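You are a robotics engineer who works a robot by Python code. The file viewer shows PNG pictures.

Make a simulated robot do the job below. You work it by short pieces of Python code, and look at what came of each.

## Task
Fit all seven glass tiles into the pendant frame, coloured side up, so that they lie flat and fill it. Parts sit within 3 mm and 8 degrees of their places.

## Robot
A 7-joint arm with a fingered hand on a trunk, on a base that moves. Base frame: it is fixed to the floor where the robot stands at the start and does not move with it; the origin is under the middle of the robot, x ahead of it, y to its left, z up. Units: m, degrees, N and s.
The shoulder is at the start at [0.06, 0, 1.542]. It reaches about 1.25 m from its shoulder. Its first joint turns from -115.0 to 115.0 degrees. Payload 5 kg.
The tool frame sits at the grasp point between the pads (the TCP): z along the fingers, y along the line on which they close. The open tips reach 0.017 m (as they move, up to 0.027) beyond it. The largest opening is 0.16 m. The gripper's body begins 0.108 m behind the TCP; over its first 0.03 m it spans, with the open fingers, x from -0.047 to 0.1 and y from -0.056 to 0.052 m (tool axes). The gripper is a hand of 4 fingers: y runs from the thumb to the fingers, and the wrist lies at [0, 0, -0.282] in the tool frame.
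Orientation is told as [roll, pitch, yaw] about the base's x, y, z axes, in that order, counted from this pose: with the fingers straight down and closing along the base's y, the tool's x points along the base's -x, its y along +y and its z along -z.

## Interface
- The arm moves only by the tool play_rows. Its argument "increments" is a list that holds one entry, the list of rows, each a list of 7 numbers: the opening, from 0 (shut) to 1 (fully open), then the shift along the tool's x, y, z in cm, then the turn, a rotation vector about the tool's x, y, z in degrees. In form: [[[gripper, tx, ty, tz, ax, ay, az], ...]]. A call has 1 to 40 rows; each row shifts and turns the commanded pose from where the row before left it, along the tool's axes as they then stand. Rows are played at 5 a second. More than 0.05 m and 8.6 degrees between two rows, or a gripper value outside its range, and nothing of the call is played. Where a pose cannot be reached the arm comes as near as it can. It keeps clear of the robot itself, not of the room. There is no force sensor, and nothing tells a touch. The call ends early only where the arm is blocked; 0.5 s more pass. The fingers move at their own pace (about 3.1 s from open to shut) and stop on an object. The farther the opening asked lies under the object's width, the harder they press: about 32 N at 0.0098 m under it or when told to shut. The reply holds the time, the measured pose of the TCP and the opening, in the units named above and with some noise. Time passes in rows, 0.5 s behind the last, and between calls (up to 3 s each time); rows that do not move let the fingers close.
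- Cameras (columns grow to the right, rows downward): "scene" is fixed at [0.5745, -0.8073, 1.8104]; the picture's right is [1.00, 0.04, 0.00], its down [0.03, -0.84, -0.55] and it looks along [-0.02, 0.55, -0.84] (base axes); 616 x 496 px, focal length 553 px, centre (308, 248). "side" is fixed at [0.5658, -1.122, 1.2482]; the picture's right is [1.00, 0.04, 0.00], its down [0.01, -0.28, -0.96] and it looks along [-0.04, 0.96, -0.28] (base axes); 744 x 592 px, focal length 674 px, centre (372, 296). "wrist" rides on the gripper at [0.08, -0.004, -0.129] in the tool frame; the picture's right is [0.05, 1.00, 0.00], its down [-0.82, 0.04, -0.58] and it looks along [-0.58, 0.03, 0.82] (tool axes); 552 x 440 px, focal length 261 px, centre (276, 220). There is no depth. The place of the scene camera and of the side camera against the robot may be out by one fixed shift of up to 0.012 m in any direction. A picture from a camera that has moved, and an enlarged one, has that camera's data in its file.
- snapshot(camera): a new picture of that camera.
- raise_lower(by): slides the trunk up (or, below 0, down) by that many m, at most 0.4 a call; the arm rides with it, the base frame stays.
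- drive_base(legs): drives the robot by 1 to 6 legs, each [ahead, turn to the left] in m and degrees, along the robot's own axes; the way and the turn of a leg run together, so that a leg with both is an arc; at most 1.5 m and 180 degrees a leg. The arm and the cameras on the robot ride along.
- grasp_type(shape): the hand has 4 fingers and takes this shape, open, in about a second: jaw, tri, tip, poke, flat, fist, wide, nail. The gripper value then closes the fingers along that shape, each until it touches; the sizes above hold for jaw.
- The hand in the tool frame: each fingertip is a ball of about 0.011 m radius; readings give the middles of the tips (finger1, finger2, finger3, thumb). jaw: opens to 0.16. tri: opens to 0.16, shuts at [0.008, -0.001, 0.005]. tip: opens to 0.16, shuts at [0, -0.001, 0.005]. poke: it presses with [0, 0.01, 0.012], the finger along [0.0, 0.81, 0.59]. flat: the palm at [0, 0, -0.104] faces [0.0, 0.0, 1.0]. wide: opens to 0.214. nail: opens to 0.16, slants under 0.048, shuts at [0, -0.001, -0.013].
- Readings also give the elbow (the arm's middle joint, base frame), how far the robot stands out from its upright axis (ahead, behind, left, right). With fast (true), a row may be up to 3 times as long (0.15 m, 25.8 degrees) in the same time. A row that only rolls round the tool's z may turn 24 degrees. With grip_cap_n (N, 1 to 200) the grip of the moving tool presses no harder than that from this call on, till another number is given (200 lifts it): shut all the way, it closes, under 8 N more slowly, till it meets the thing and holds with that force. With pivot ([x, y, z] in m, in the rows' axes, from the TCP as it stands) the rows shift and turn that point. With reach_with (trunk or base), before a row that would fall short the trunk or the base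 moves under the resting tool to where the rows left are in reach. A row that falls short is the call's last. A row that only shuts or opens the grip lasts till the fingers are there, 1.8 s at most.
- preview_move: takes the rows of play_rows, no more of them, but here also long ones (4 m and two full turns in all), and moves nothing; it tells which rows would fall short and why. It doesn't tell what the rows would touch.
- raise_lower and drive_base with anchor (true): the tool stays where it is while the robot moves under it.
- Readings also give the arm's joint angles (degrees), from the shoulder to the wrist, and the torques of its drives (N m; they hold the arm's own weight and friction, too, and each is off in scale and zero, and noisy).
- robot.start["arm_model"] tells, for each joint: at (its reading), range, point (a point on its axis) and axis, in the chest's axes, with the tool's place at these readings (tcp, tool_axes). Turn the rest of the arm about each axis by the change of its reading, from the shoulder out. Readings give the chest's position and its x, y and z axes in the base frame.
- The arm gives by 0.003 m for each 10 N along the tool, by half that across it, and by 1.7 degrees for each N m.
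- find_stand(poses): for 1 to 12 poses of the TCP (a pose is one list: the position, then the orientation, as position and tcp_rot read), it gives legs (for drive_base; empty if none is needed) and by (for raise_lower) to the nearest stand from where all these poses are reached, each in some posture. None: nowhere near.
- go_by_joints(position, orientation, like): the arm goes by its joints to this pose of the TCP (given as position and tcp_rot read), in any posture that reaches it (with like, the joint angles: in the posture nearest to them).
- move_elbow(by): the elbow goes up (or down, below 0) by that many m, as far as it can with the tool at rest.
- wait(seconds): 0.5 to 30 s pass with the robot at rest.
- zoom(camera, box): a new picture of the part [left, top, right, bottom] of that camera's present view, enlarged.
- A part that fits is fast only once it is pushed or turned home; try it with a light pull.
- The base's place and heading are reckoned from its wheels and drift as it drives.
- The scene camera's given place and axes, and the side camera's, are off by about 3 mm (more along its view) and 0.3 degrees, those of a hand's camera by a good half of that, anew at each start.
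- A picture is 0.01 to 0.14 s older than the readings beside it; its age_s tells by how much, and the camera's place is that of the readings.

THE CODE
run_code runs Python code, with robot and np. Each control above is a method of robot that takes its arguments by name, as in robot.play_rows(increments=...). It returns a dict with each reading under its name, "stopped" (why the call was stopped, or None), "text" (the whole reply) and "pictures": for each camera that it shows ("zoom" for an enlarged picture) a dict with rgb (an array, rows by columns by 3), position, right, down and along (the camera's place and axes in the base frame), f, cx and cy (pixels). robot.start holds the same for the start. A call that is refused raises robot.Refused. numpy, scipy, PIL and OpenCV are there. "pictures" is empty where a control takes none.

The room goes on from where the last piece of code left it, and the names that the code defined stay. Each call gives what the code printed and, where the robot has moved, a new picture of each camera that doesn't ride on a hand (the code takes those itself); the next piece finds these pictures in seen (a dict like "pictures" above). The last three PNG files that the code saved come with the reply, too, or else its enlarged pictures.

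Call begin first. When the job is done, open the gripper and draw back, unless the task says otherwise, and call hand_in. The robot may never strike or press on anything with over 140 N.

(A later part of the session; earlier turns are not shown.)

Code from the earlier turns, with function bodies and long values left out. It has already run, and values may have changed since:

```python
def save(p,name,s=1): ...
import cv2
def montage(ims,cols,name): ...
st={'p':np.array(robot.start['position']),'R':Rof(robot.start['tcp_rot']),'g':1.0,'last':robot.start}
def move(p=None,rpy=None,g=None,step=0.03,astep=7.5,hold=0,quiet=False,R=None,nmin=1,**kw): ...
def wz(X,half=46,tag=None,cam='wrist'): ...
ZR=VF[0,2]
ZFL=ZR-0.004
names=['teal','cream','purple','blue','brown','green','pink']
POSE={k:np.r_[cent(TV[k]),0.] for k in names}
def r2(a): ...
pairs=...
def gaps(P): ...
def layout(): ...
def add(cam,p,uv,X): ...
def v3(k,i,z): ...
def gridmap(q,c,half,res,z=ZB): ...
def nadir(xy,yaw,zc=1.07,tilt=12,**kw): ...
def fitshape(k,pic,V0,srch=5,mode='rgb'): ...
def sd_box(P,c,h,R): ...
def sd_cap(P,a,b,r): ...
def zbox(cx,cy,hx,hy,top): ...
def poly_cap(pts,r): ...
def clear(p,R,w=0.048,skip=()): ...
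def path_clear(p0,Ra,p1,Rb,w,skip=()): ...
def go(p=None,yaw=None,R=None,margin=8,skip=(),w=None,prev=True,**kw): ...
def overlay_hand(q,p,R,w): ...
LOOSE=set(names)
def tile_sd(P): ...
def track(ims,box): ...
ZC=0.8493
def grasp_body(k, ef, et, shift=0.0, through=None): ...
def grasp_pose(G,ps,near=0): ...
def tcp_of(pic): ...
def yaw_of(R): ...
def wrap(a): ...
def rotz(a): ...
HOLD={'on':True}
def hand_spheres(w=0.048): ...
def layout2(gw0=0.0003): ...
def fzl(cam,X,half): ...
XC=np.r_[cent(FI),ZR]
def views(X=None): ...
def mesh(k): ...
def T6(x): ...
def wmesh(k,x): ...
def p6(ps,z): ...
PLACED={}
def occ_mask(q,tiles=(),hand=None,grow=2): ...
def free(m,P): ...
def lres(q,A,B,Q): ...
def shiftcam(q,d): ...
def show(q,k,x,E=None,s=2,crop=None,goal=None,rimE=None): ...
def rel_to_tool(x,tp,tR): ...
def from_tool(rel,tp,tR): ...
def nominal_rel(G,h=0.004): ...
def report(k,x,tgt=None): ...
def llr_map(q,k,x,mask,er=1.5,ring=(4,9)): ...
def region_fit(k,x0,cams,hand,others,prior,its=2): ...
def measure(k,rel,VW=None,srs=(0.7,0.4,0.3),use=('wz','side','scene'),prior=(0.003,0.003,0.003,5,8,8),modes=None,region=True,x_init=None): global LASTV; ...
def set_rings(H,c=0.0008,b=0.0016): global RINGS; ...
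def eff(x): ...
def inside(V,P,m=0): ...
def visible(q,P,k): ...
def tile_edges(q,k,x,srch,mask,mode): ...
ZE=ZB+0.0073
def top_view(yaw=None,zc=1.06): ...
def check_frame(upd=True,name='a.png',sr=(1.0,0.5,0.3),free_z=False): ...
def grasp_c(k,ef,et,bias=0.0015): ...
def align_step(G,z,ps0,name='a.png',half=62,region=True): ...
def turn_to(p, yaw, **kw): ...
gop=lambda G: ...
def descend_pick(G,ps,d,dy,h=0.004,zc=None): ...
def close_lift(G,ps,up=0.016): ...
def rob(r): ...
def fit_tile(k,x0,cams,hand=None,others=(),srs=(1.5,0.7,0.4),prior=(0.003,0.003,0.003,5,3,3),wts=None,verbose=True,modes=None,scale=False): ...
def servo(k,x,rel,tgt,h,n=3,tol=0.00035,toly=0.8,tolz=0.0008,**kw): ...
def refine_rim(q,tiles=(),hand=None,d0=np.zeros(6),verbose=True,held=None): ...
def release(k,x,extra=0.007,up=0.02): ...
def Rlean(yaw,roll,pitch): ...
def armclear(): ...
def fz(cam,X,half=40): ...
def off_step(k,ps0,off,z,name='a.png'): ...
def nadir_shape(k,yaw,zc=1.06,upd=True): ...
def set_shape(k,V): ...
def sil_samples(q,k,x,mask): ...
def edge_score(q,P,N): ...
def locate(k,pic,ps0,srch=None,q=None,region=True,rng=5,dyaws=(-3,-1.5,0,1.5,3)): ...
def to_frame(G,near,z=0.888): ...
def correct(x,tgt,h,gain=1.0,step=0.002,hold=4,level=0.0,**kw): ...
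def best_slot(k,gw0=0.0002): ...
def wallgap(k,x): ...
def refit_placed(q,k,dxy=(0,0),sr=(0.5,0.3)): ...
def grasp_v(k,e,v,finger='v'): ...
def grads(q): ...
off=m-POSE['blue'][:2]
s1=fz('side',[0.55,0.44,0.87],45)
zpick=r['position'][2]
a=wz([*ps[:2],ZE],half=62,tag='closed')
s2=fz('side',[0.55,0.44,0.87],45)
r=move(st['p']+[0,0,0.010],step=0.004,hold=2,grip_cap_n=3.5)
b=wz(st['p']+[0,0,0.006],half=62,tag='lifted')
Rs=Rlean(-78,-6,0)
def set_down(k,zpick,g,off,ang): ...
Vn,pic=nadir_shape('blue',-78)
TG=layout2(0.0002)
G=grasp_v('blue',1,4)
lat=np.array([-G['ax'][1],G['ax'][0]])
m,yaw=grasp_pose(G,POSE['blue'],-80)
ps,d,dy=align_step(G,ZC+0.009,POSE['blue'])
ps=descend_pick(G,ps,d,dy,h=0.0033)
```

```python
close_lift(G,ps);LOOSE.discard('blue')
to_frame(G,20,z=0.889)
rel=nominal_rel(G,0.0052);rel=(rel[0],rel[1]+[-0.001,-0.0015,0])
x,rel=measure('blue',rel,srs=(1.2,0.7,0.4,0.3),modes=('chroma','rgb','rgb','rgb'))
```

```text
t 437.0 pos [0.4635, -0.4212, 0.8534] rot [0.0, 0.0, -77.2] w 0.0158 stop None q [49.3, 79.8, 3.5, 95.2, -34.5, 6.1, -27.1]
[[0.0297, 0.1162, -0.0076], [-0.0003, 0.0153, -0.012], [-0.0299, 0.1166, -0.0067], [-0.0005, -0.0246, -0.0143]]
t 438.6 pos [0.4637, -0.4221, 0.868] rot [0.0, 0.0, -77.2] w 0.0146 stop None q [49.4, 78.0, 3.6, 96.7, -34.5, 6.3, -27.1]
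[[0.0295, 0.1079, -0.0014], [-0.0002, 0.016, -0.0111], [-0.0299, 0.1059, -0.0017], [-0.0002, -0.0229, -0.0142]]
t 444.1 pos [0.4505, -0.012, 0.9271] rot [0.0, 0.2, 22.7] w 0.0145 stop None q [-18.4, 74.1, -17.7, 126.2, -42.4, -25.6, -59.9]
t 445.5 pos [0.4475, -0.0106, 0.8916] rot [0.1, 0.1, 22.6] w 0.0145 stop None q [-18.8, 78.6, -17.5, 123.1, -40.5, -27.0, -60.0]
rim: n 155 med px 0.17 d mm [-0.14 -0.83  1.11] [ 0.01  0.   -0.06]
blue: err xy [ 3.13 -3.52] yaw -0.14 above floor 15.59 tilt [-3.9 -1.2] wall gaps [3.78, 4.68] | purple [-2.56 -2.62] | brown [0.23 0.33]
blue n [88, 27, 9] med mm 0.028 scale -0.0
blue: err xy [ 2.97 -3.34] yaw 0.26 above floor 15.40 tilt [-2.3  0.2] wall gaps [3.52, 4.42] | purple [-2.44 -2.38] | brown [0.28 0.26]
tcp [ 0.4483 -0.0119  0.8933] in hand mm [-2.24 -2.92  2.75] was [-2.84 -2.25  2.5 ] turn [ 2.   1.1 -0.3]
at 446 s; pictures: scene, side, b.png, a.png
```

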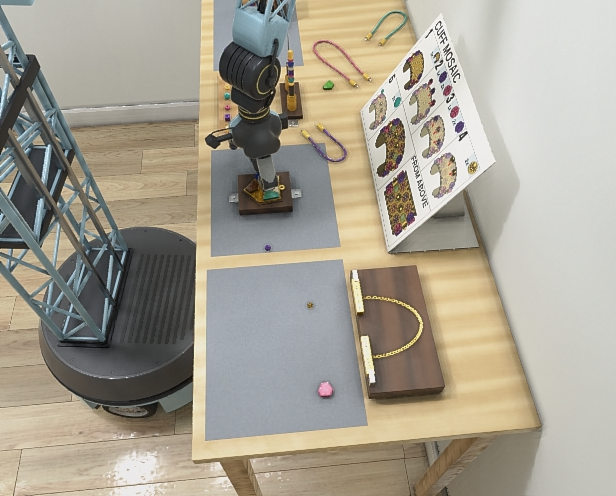

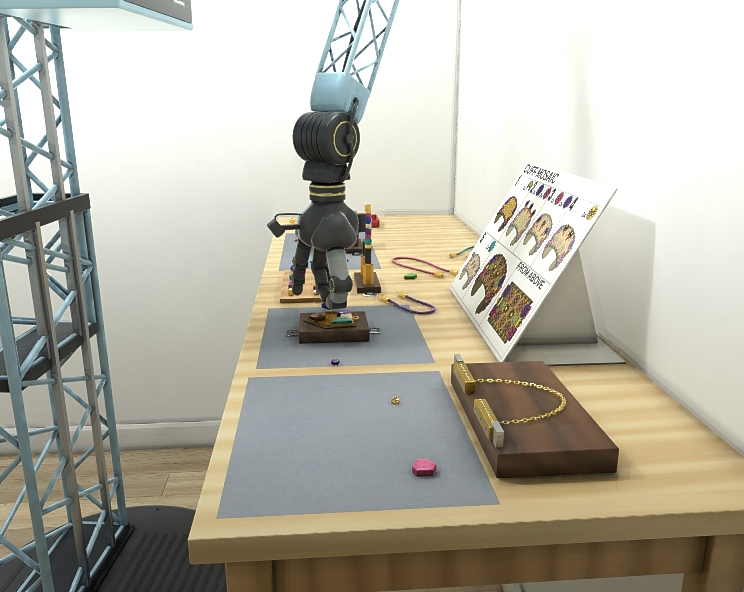

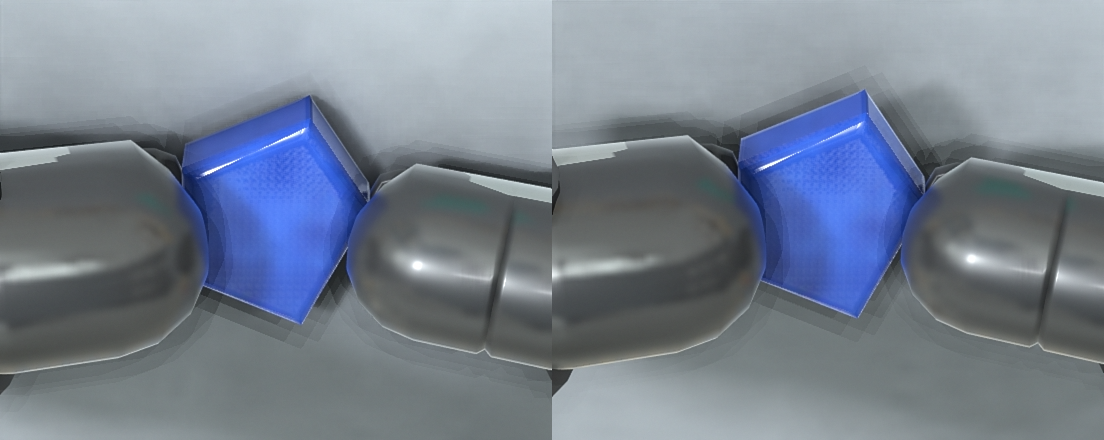

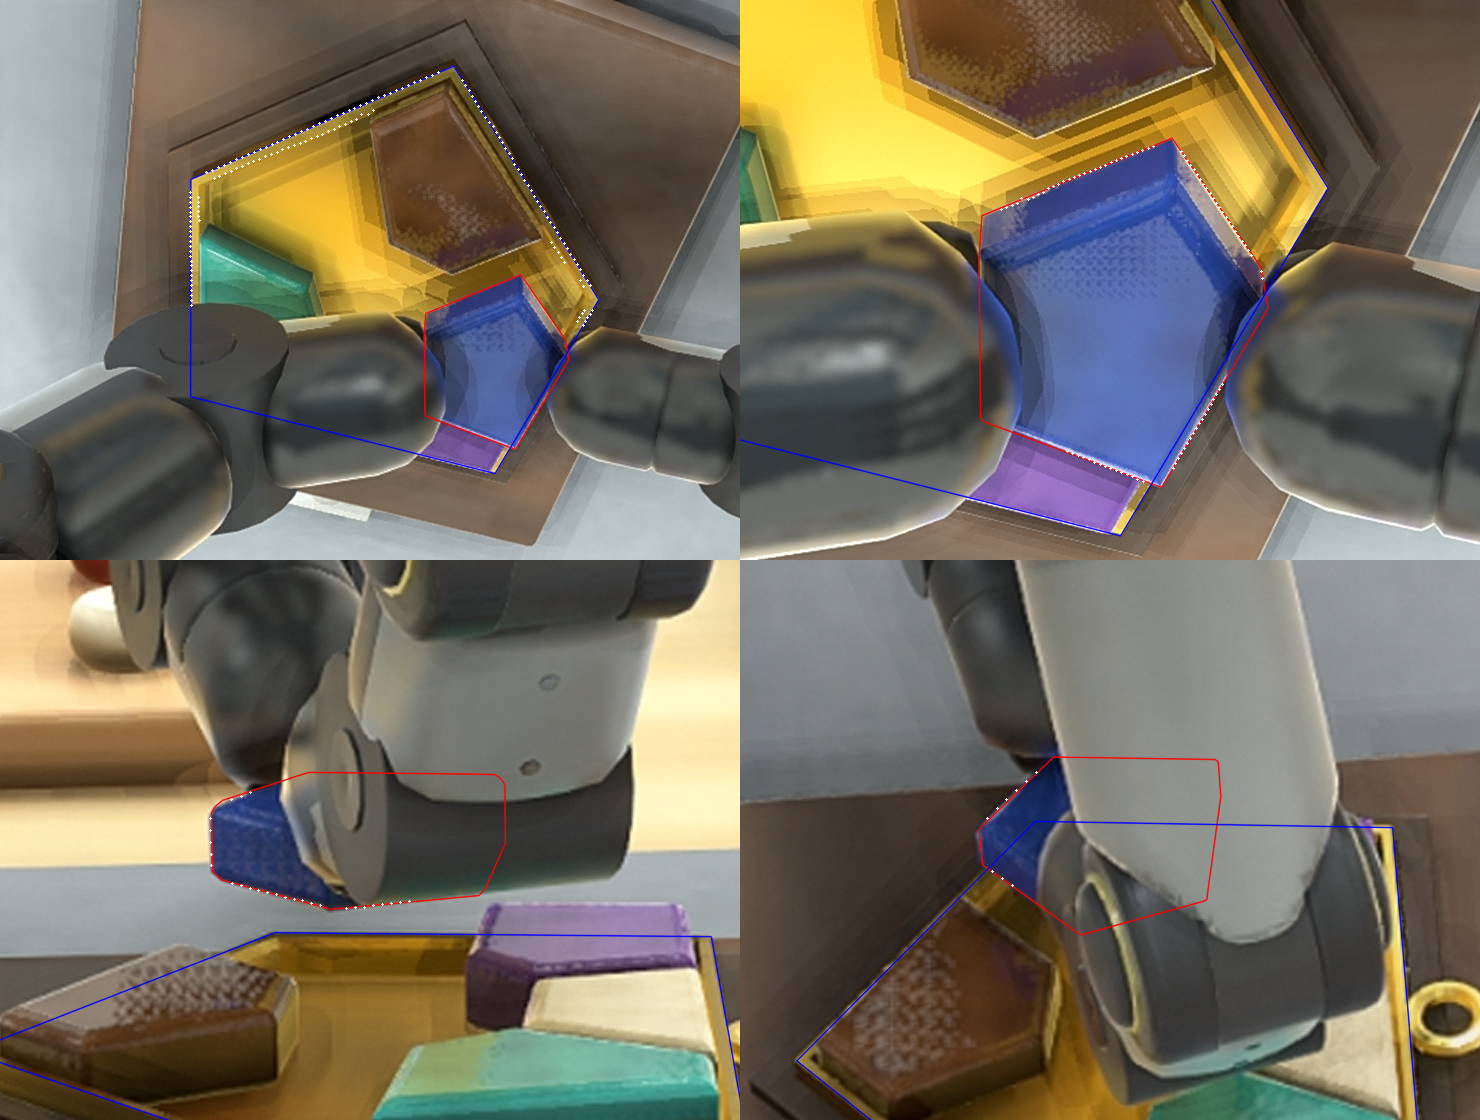

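```python
EM=dict(region=False,srs=(0.9,0.5,0.3),modes=('rgb','rgb','rgb'),prior=(0.0004,0.0004,0.0003,0.6,1.2,1.2))
tgt=best_slot('blue',0.0002)
correct(x,tgt,0.0105,level=0.8)
x,rel=measure('blue',rel,**EM);print('eff',np.round((eff(x)[:2]-tgt[:2])*1000,2))
def mingap(k,x):
    P={kk:(PLACED[kk][[0,1,3]] if kk in PLACED else TG[kk]) for kk in names};P[k]=np.r_[eff(x)[:2],x[3]];g,gw=gaps(P)
    return min(g[n].min() for n,(p,i,q,j) in enumerate(pairs) if k in(p,q) and (p in PLACED or q in PLACED))*1000
for i in range(4):
    if mingap('blue',x)>0.0 and wallgap('blue',x)>-1.2: break
    correct(x,tgt,0.0098,gain=0.8,step=0.001)
    x,rel=measure('blue',rel,**EM);print('eff',np.round((eff(x)[:2]-tgt[:2])*1000,2),mingap('blue',x))
if mingap('blue',x)>0.0:
    correct(x,tgt,0.0048,gain=0.3,step=0.0015)
    x,rel=measure('blue',rel,**EM);print('eff',np.round((eff(x)[:2]-tgt[:2])*1000,2),mingap('blue',x),wallgap('blue',x))
```

```text
blue: err xy [ 0.04 -0.  ] yaw 0.00 above floor 0.00 tilt [0. 0.] wall gaps [0.21, 0.15] | purple [0.62 0.6 ] | brown [0.87 0.93]
  move [-2.92  3.28 -4.81] -0.25
rim: n 148 med px 0.18 d mm [-1.    0.17  2.81] [ 0.01 -0.   -0.05]
blue n [88, 26, 9] med mm 0.024 scale 0.0
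blue: err xy [1.68 1.49] yaw 0.41 above floor 10.64 tilt [0.3 0.5] wall gaps [-1.35, 0.68] | purple [-1.03 -0.92] | brown [3.12 3.05]
tcp [ 0.447  -0.0072  0.8887] in hand mm [-2.25 -2.88  2.81] was [-2.24 -2.92  2.75] turn [-0.9 -0.2 -0.1]
eff [1.69 1.46]
  move [-1.33 -1.14 -0.84] -0.33
rim: n 135 med px 0.14 d mm [-0.3  -0.62 -0.12] [ 0.01  0.   -0.05]
blue n [89, 25, 7] med mm 0.042 scale -0.0
blue: err xy [ 0.26 -0.05] yaw 0.03 above floor 9.52 tilt [-0.7  1.5] wall gaps [0.26, 0.36] | purple [0.39 0.38] | brown [0.99 1.04]
tcp [ 0.4455 -0.0089  0.8877] in hand mm [-2.42 -2.81  2.94] was [-2.25 -2.88  2.81] turn [0.5 1.2 0.4]
eff [0.35 0.01] 0.25783179131655626
  move [-0.1  -0.   -4.72] -0.01
rim: n 122 med px 0.19 d mm [ 1.24 -0.53 -0.47] [ 0.01  0.   -0.05]
blue n [82, 12, 5] med mm 0.024 scale -0.0
blue: err xy [ 1.49 -0.33] yaw 0.06 above floor 3.61 tilt [-1.   1.4] wall gaps [0.55, 1.55] | purple [-0.85 -0.85] | brown [1.58 1.62]
tcp [ 0.4468 -0.0091  0.8816] in hand mm [-2.28 -2.87  2.78] was [-2.42 -2.81  2.94] turn [0.5 0.  0. ]
eff [ 1.57 -0.24] -0.9673651142151977 0.4603816331158323
at 450 s; pictures: scene, side, a.png
```

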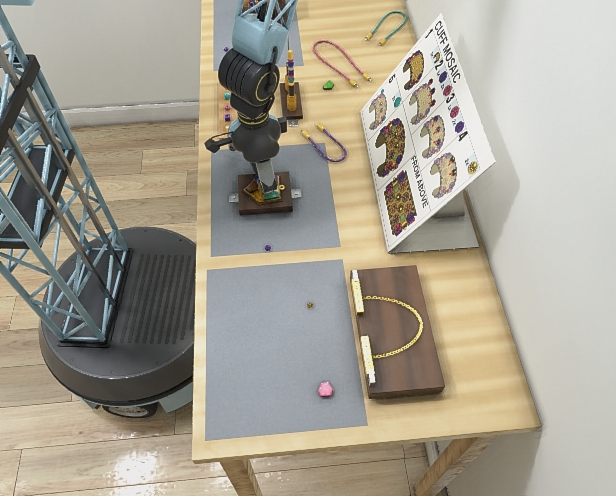

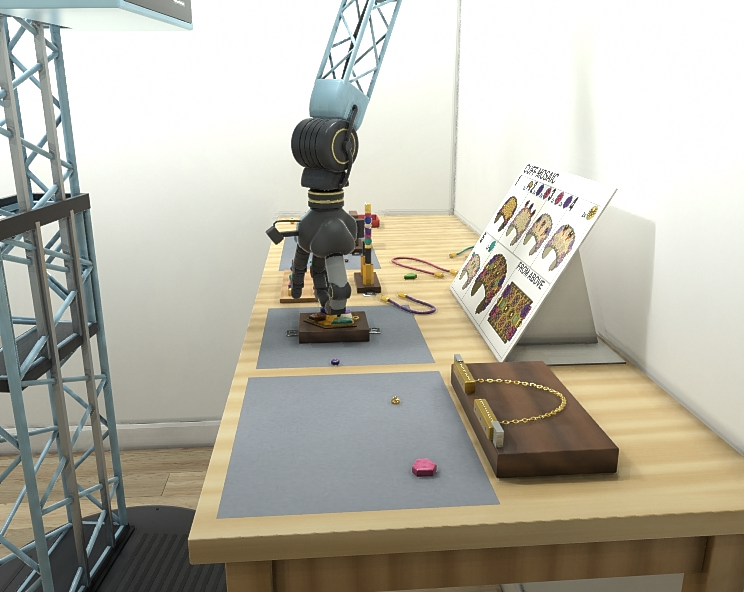

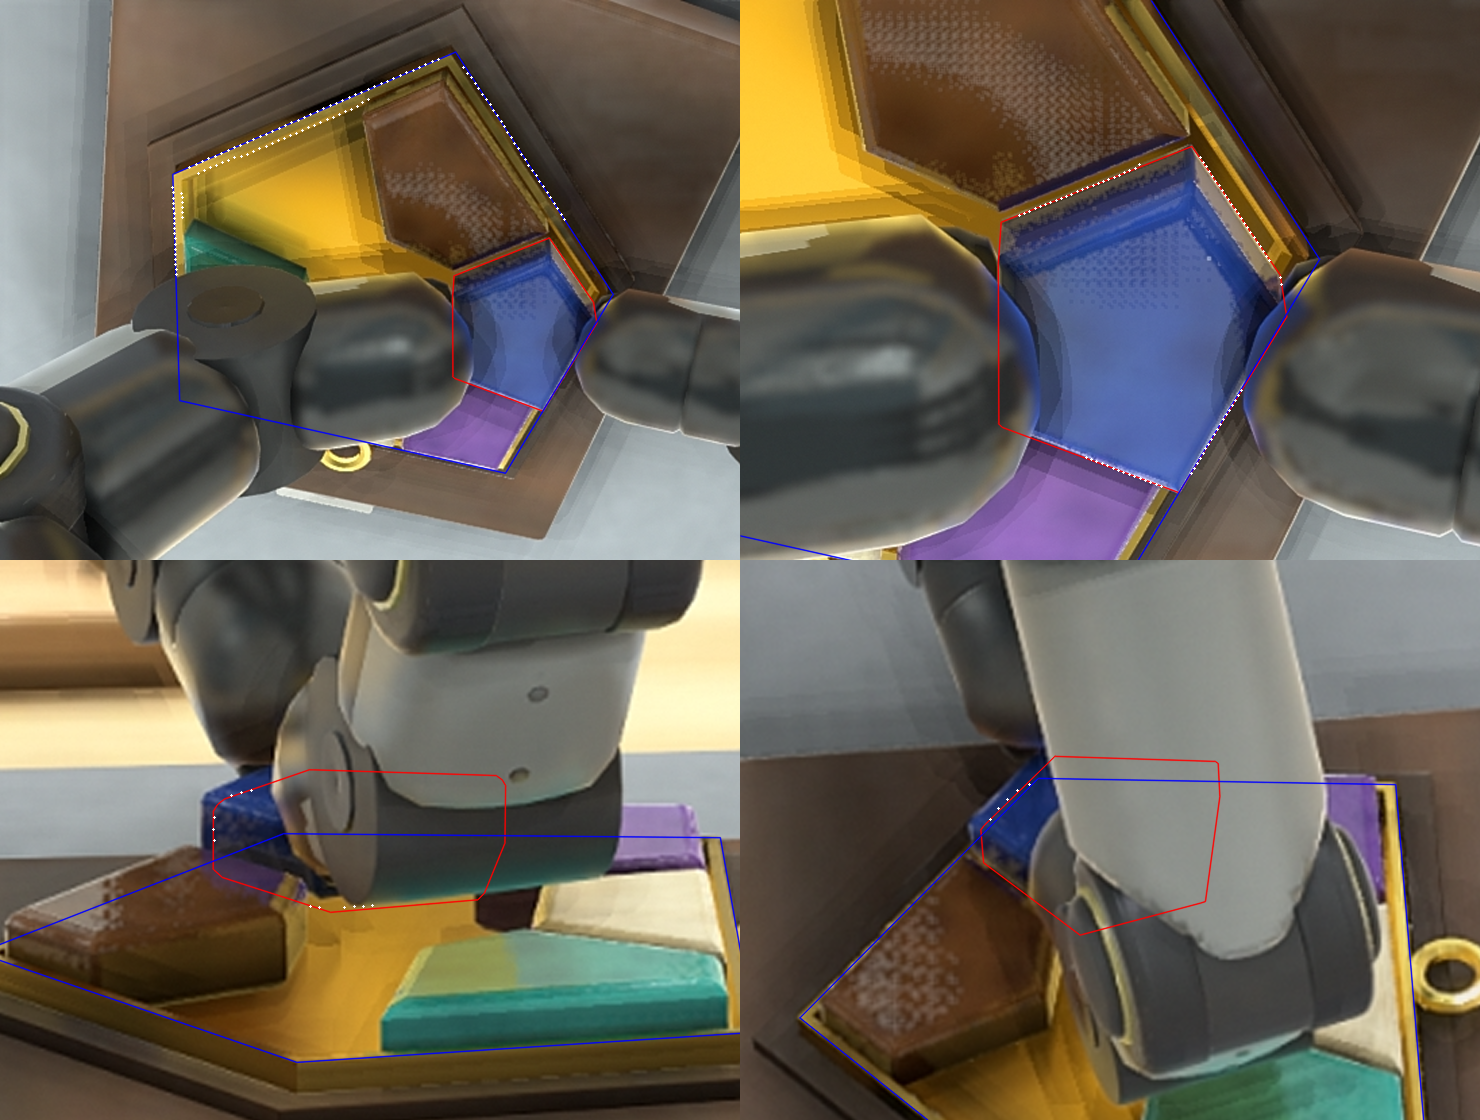

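```python
print(ZFL,ZR, st['last']['position'], st['last']['width'])
x2,rel2=measure('blue',rel,None,region=False,srs=(1.8,0.9,0.4),x_init=x+np.array([-0.0011,-0.0004,0.0015,0,0,0]),prior=(0.004,0.004,0.004,5,8,8))
```

```text
0.8751859321739998 0.8791859321739998 [0.4448, -0.0092, 0.8822] 0.0145
rim: n 122 med px 0.19 d mm [ 1.24 -0.53 -0.47] [ 0.01  0.   -0.05]
blue n [60, 7, 7] med mm 0.041 scale -0.0
blue: err xy [-0.17 -1.04] yaw 0.94 above floor 5.92 tilt [2.  5.1] wall gaps [1.03, 0.48] | purple [0.69 0.96] | brown [ 0.05 -0.18]
tcp [ 0.4468 -0.0091  0.8816] in hand mm [-0.5  -2.82  0.46] was [-2.28 -2.87  2.78] turn [-4.3  2.3 -0.7]
at 450 s; pictures: a.png
```

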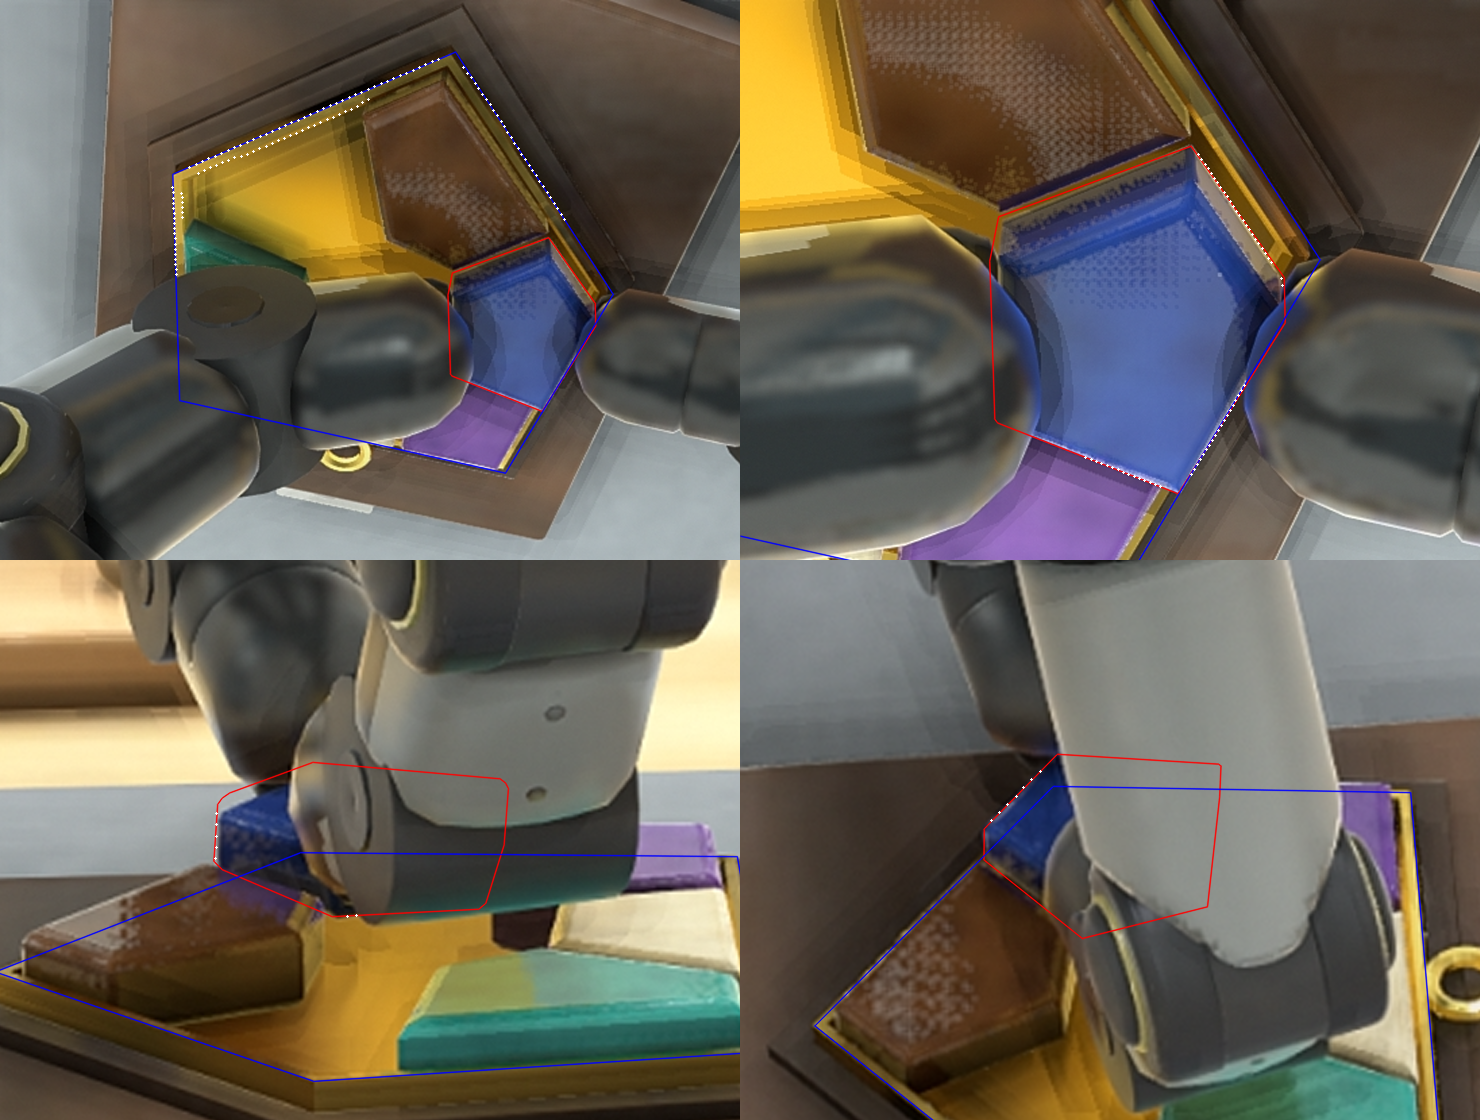

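```python
x,rel=x2,rel2
print(eff(x)[:2]-tgt[:2])
correct(x,tgt,0.0035,gain=0.7,step=0.0012,hold=4,level=0.3)
x,rel=measure('blue',rel,None,region=False,srs=(1.5,0.8,0.4),prior=(0.003,0.003,0.003,5,8,8))
print(st['last']['position'],st['p'])
```

```text
[ 0.0002451  -0.00121263]
  move [-0.04  0.85 -2.55] -0.66
rim: n 122 med px 0.08 d mm [-0.18 -0.67  0.42] [ 0.   -0.   -0.02]
blue n [58, 10, 5] med mm 0.031 scale -0.0
blue: err xy [-0.47  0.2 ] yaw 0.86 above floor 3.63 tilt [5.7 3.5] wall gaps [-0.19, -0.45] | purple [1.04 1.29] | brown [0.79 0.59]
tcp [ 0.446  -0.0082  0.8802] in hand mm [-1.08 -2.69  1.4 ] was [-0.5  -2.82  0.46] turn [-3.9 -1.4 -0.4]
[0.4465, -0.0073, 0.88] [ 0.44215296 -0.00743992  0.87608039]
at 452 s; pictures: scene, side, a.png
```

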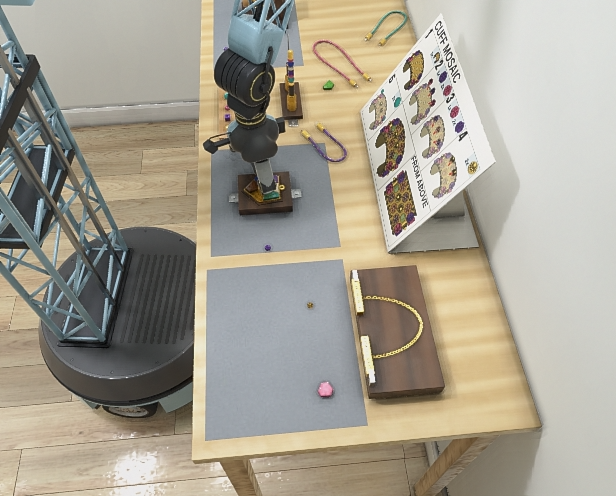

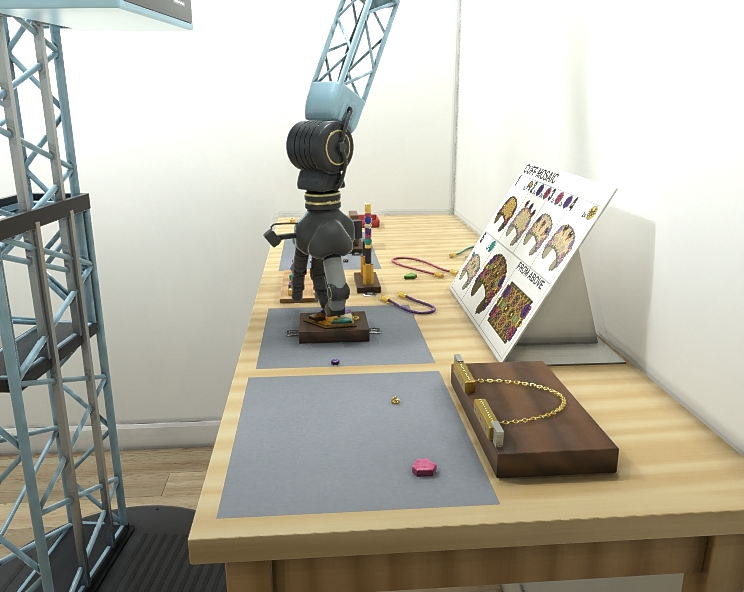

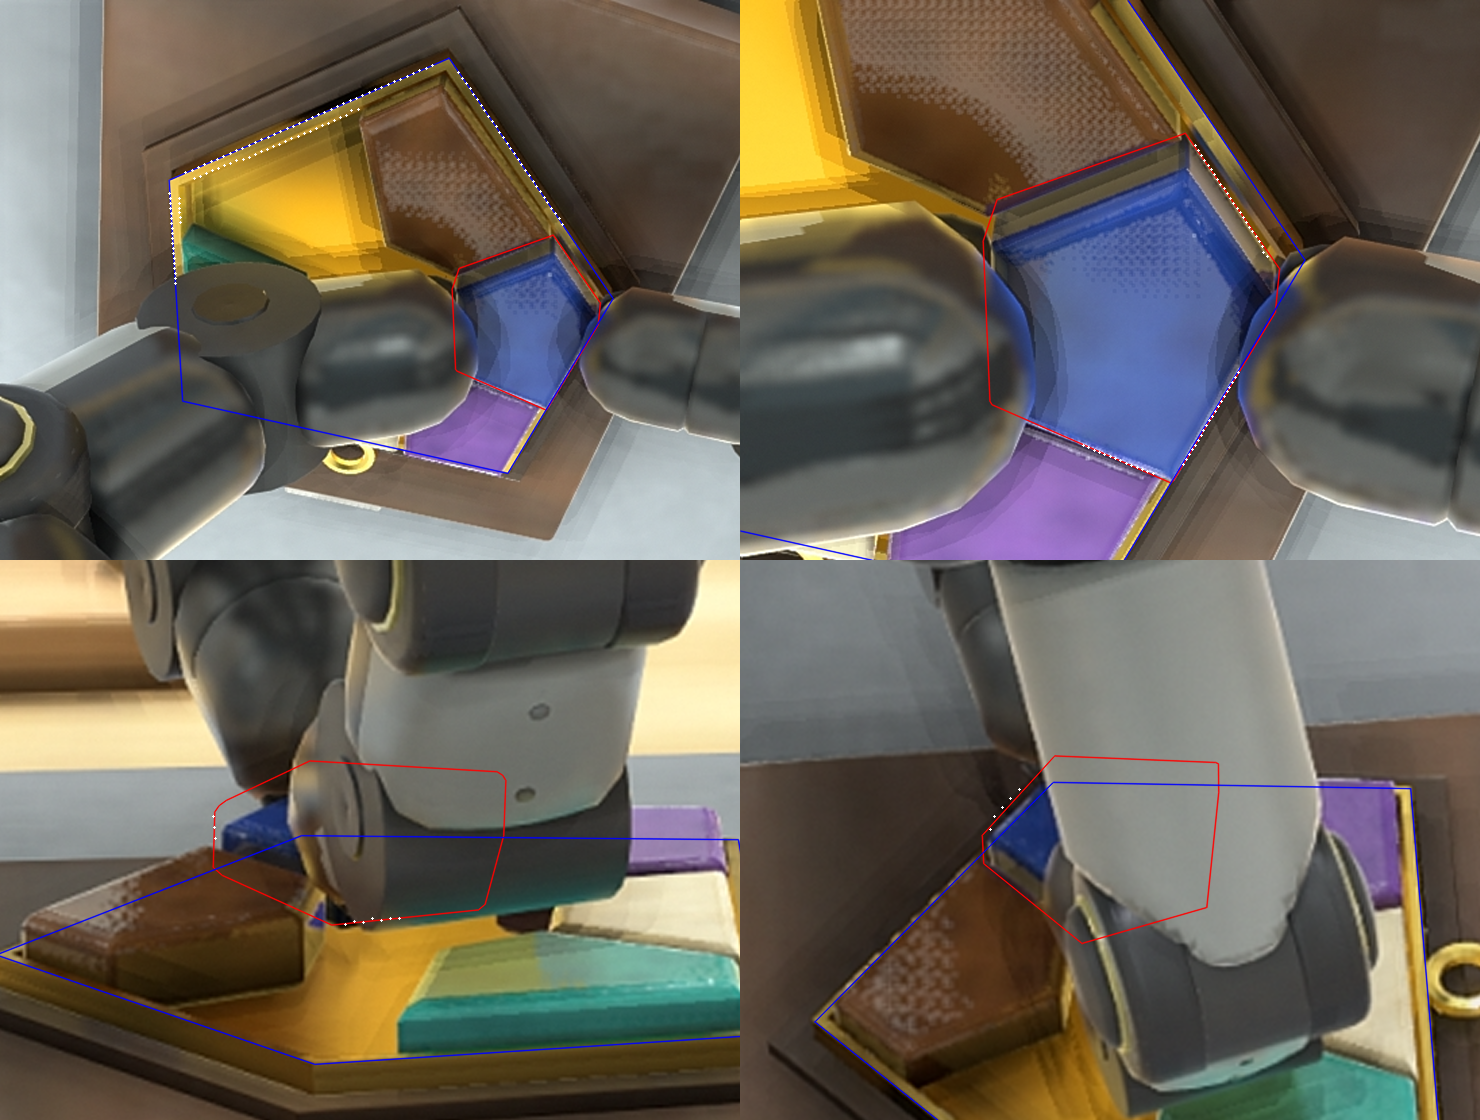

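```python
x3,rel3=measure('blue',rel2,LASTV,region=False,srs=(0.6,0.4,0.3),x_init=np.r_[x[:3]+[0.0008,-0.0004,-0.0005],x[3],2,3],prior=(0.002,0.002,0.002,5,4,4))
```

```text
rim: n 122 med px 0.08 d mm [-0.18 -0.67  0.42] [ 0.   -0.   -0.02]
blue n [56, 12, 4] med mm 0.027 scale 0.0
blue: err xy [0.48 0.52] yaw 0.04 above floor 2.42 tilt [3.4 1.8] wall gaps [-0.31, 0.24] | purple [0.19 0.18] | brown [1.56 1.61]
tcp [ 0.446  -0.0082  0.8802] in hand mm [-2.04 -2.76  2.65] was [-0.5  -2.82  0.46] turn [-1.1 -2.   0.3]
at 452 s; pictures: a.png
```

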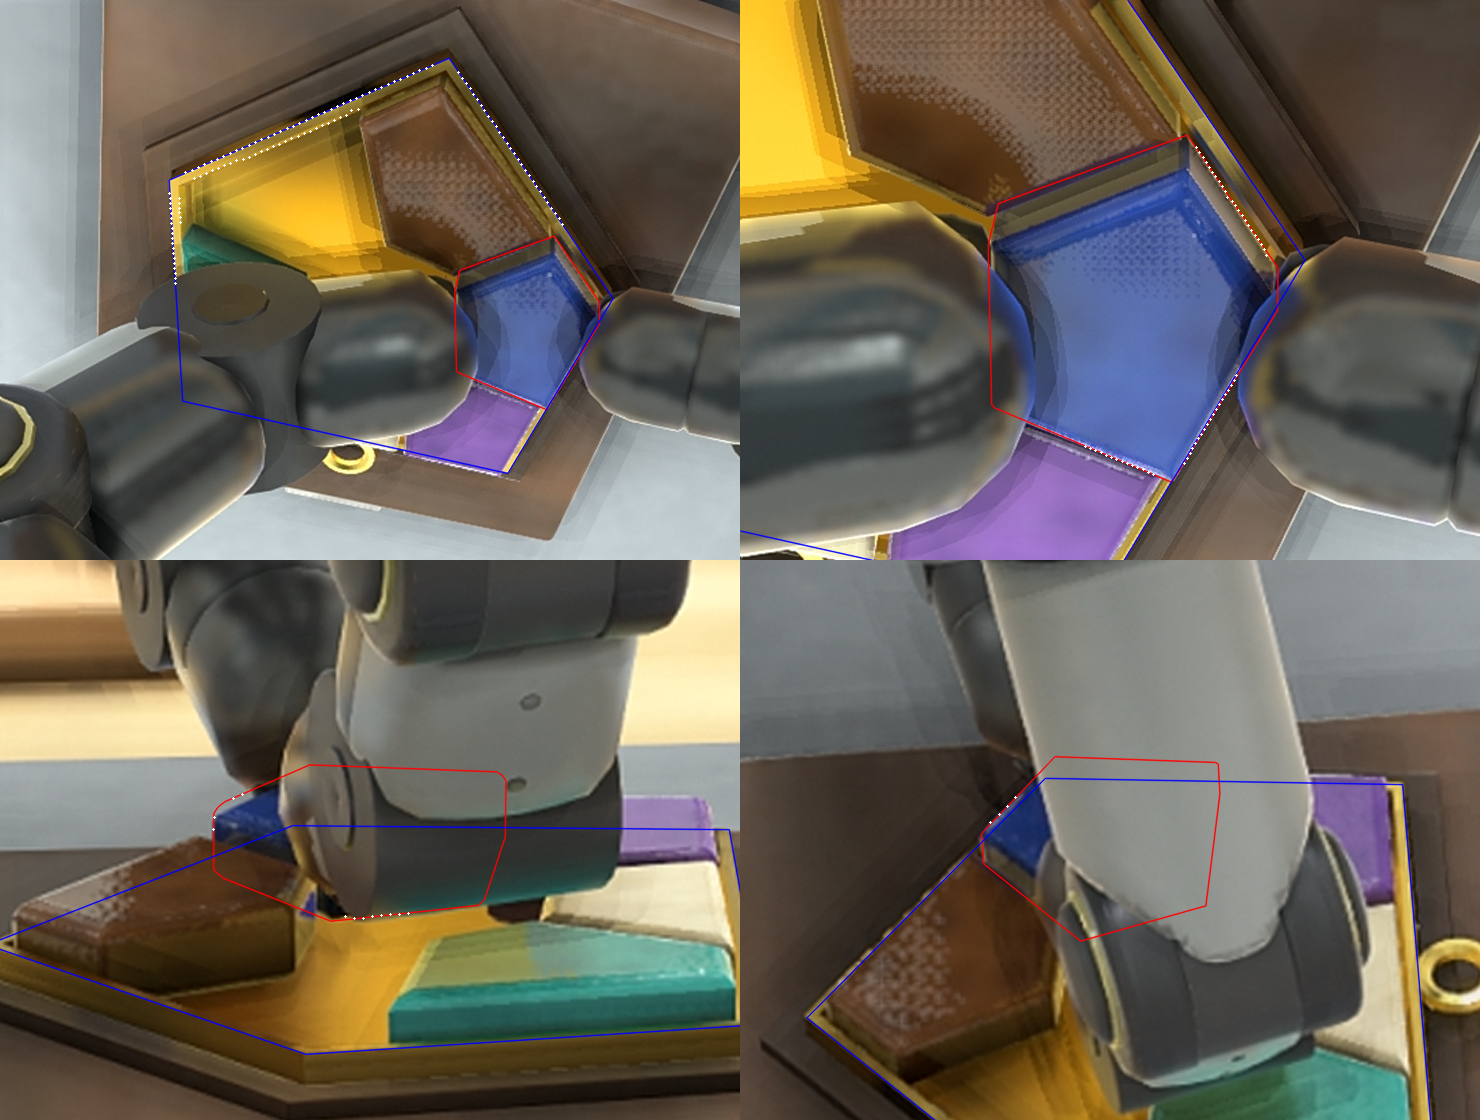

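```python
x,rel=x3,rel3
move(st['p']+[-0.0002,-0.0004,-0.0012],step=0.001,hold=4,quiet=True)
x,rel=measure('blue',rel,None,region=False,srs=(0.8,0.4,0.3),prior=(0.002,0.002,0.002,5,4,4))
print(st['last']['position'],st['p'],st['last']['width'])
```

```text
rim: n 118 med px 0.08 d mm [ 0.31 -0.41  0.76] [-0. -0. -0.]
blue n [53, 11, 4] med mm 0.056 scale 0.0
blue: err xy [0.22 0.49] yaw 2.14 above floor 1.24 tilt [4.3 0.1] wall gaps [-0.76, -0.12] | purple [0.21 0.86] | brown [1.59 1.01]
tcp [ 0.4454 -0.0083  0.8794] in hand mm [-2.41 -2.79  3.02] was [-2.04 -2.76  2.65] turn [-0.2 -2.1 -2. ]
[0.4449, -0.0073, 0.8788] [ 0.44195296 -0.00783992  0.87488039] 0.0143
at 453 s; pictures: scene, side, a.png
```

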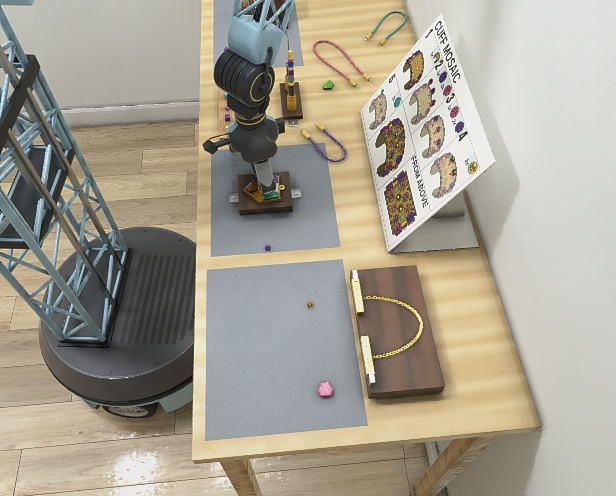

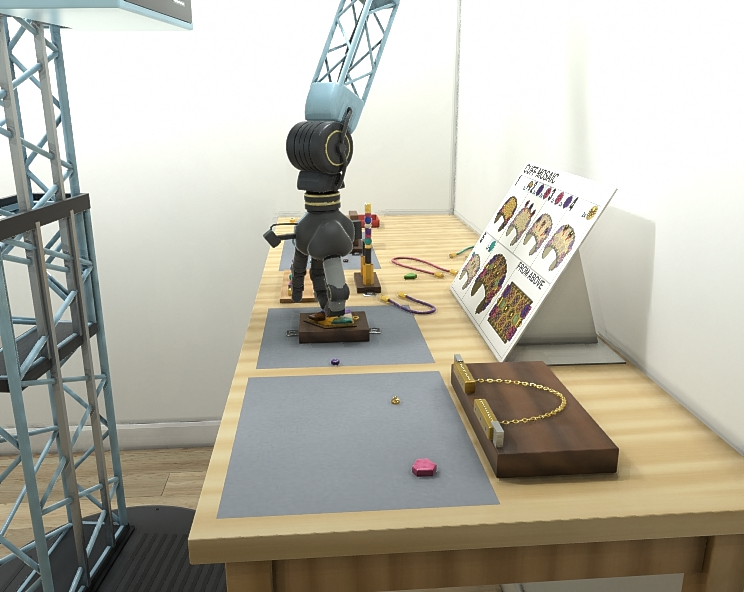

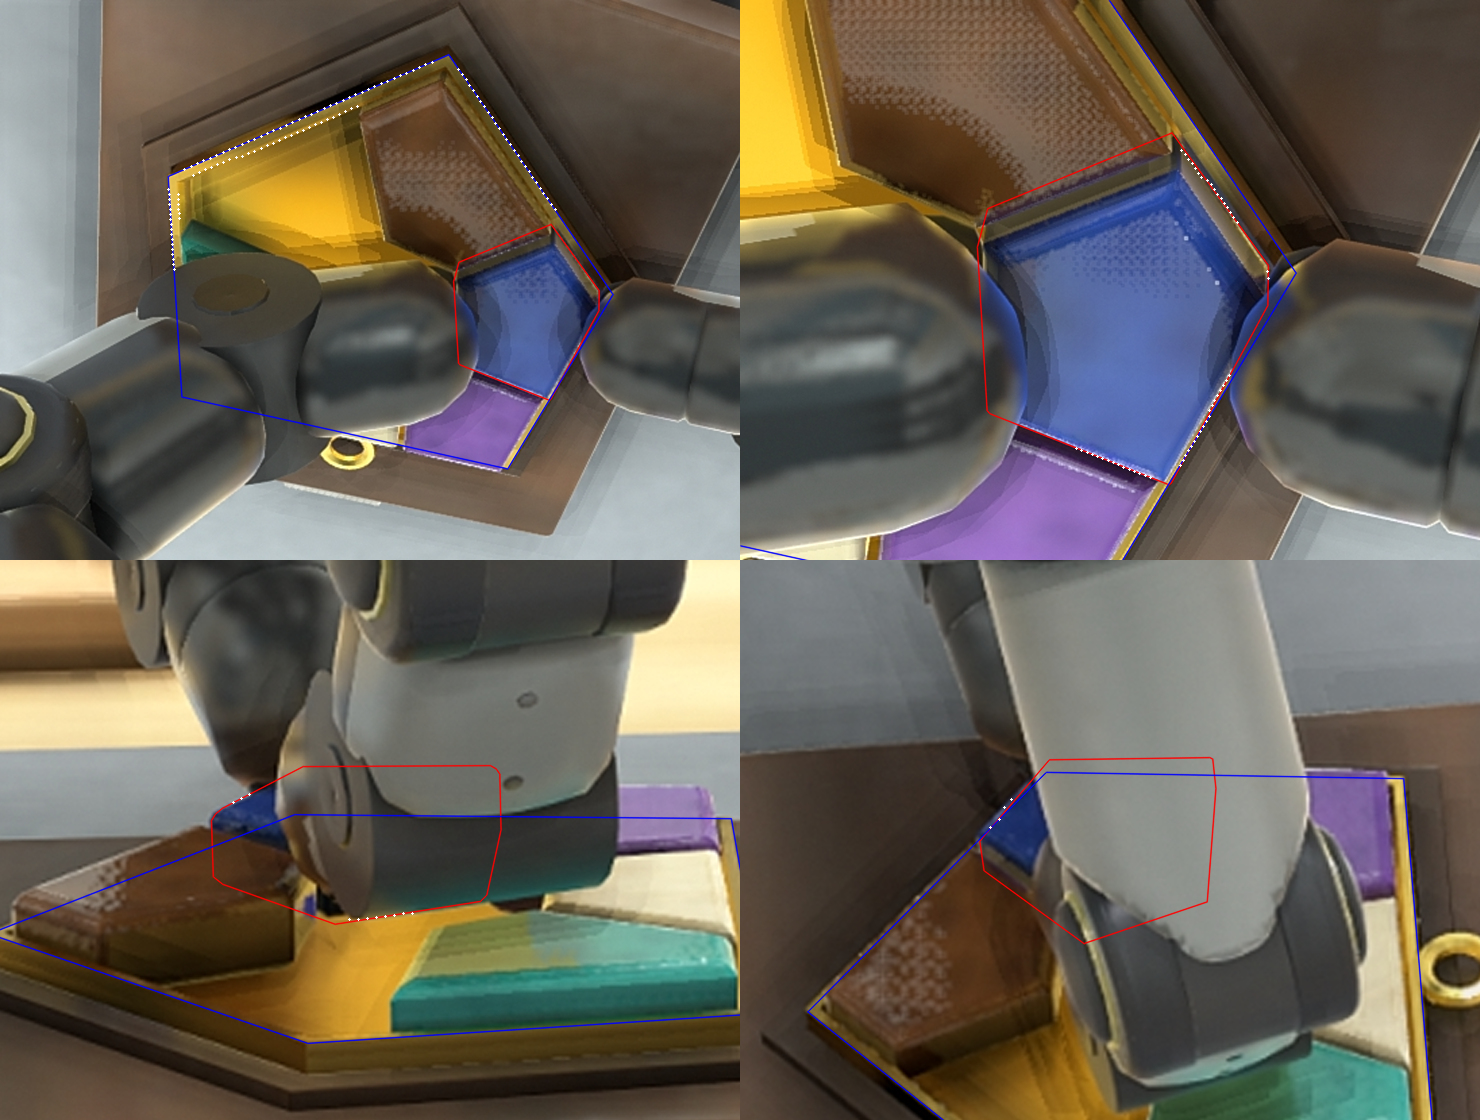

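```python
release('blue',p6(tgt,ZFL),extra=0.006)
top_view(22)
q=check_frame()
save(np.vstack([cv2.resize(fz('side',XC,45)['rgb'],None,fx=1.6,fy=1.6,interpolation=cv2.INTER_CUBIC)]),'b.png')
```

```text
t 455.0 pos [0.4449, -0.0076, 0.8789] rot [0.5, -1.8, 21.8] w 0.0206 stop None q [-19.6, 81.0, -17.8, 122.8, -37.7, -30.8, -61.1]
rim: n 236 med px 0.07 d mm [-0.27 -0.66  0.36] [ 0.   -0.   -0.01]
teal: err xy [-0.44  0.23] yaw 0.49 above floor -0.00 tilt [-0. -0.] wall gaps [0.35, 0.54] | cream [0.14 0.05]
purple: err xy [0.08 0.18] yaw 0.11 above floor 0.00 tilt [-0.  0.] wall gaps [0.15, -0.0] | cream [1.63 1.65] | blue [1.27 0.57]
brown: err xy [-0.05  0.15] yaw -0.12 above floor 0.00 tilt [-0. -0.] wall gaps [0.36, 0.03] | blue [0.64 1.21]
cream: err xy [-0.   -0.68] yaw 0.26 above floor -0.00 tilt [-0. -0.] wall gaps [0.17] | teal [0.14 0.05] | purple [1.63 1.65]
blue: err xy [ 0.04 -0.39] yaw -2.13 above floor 0.00 tilt [ 0. -0.] wall gaps [0.35, 0.02] | purple [1.27 0.57] | brown [0.64 1.21]
at 459 s; pictures: scene, side, a.png, b.png
```

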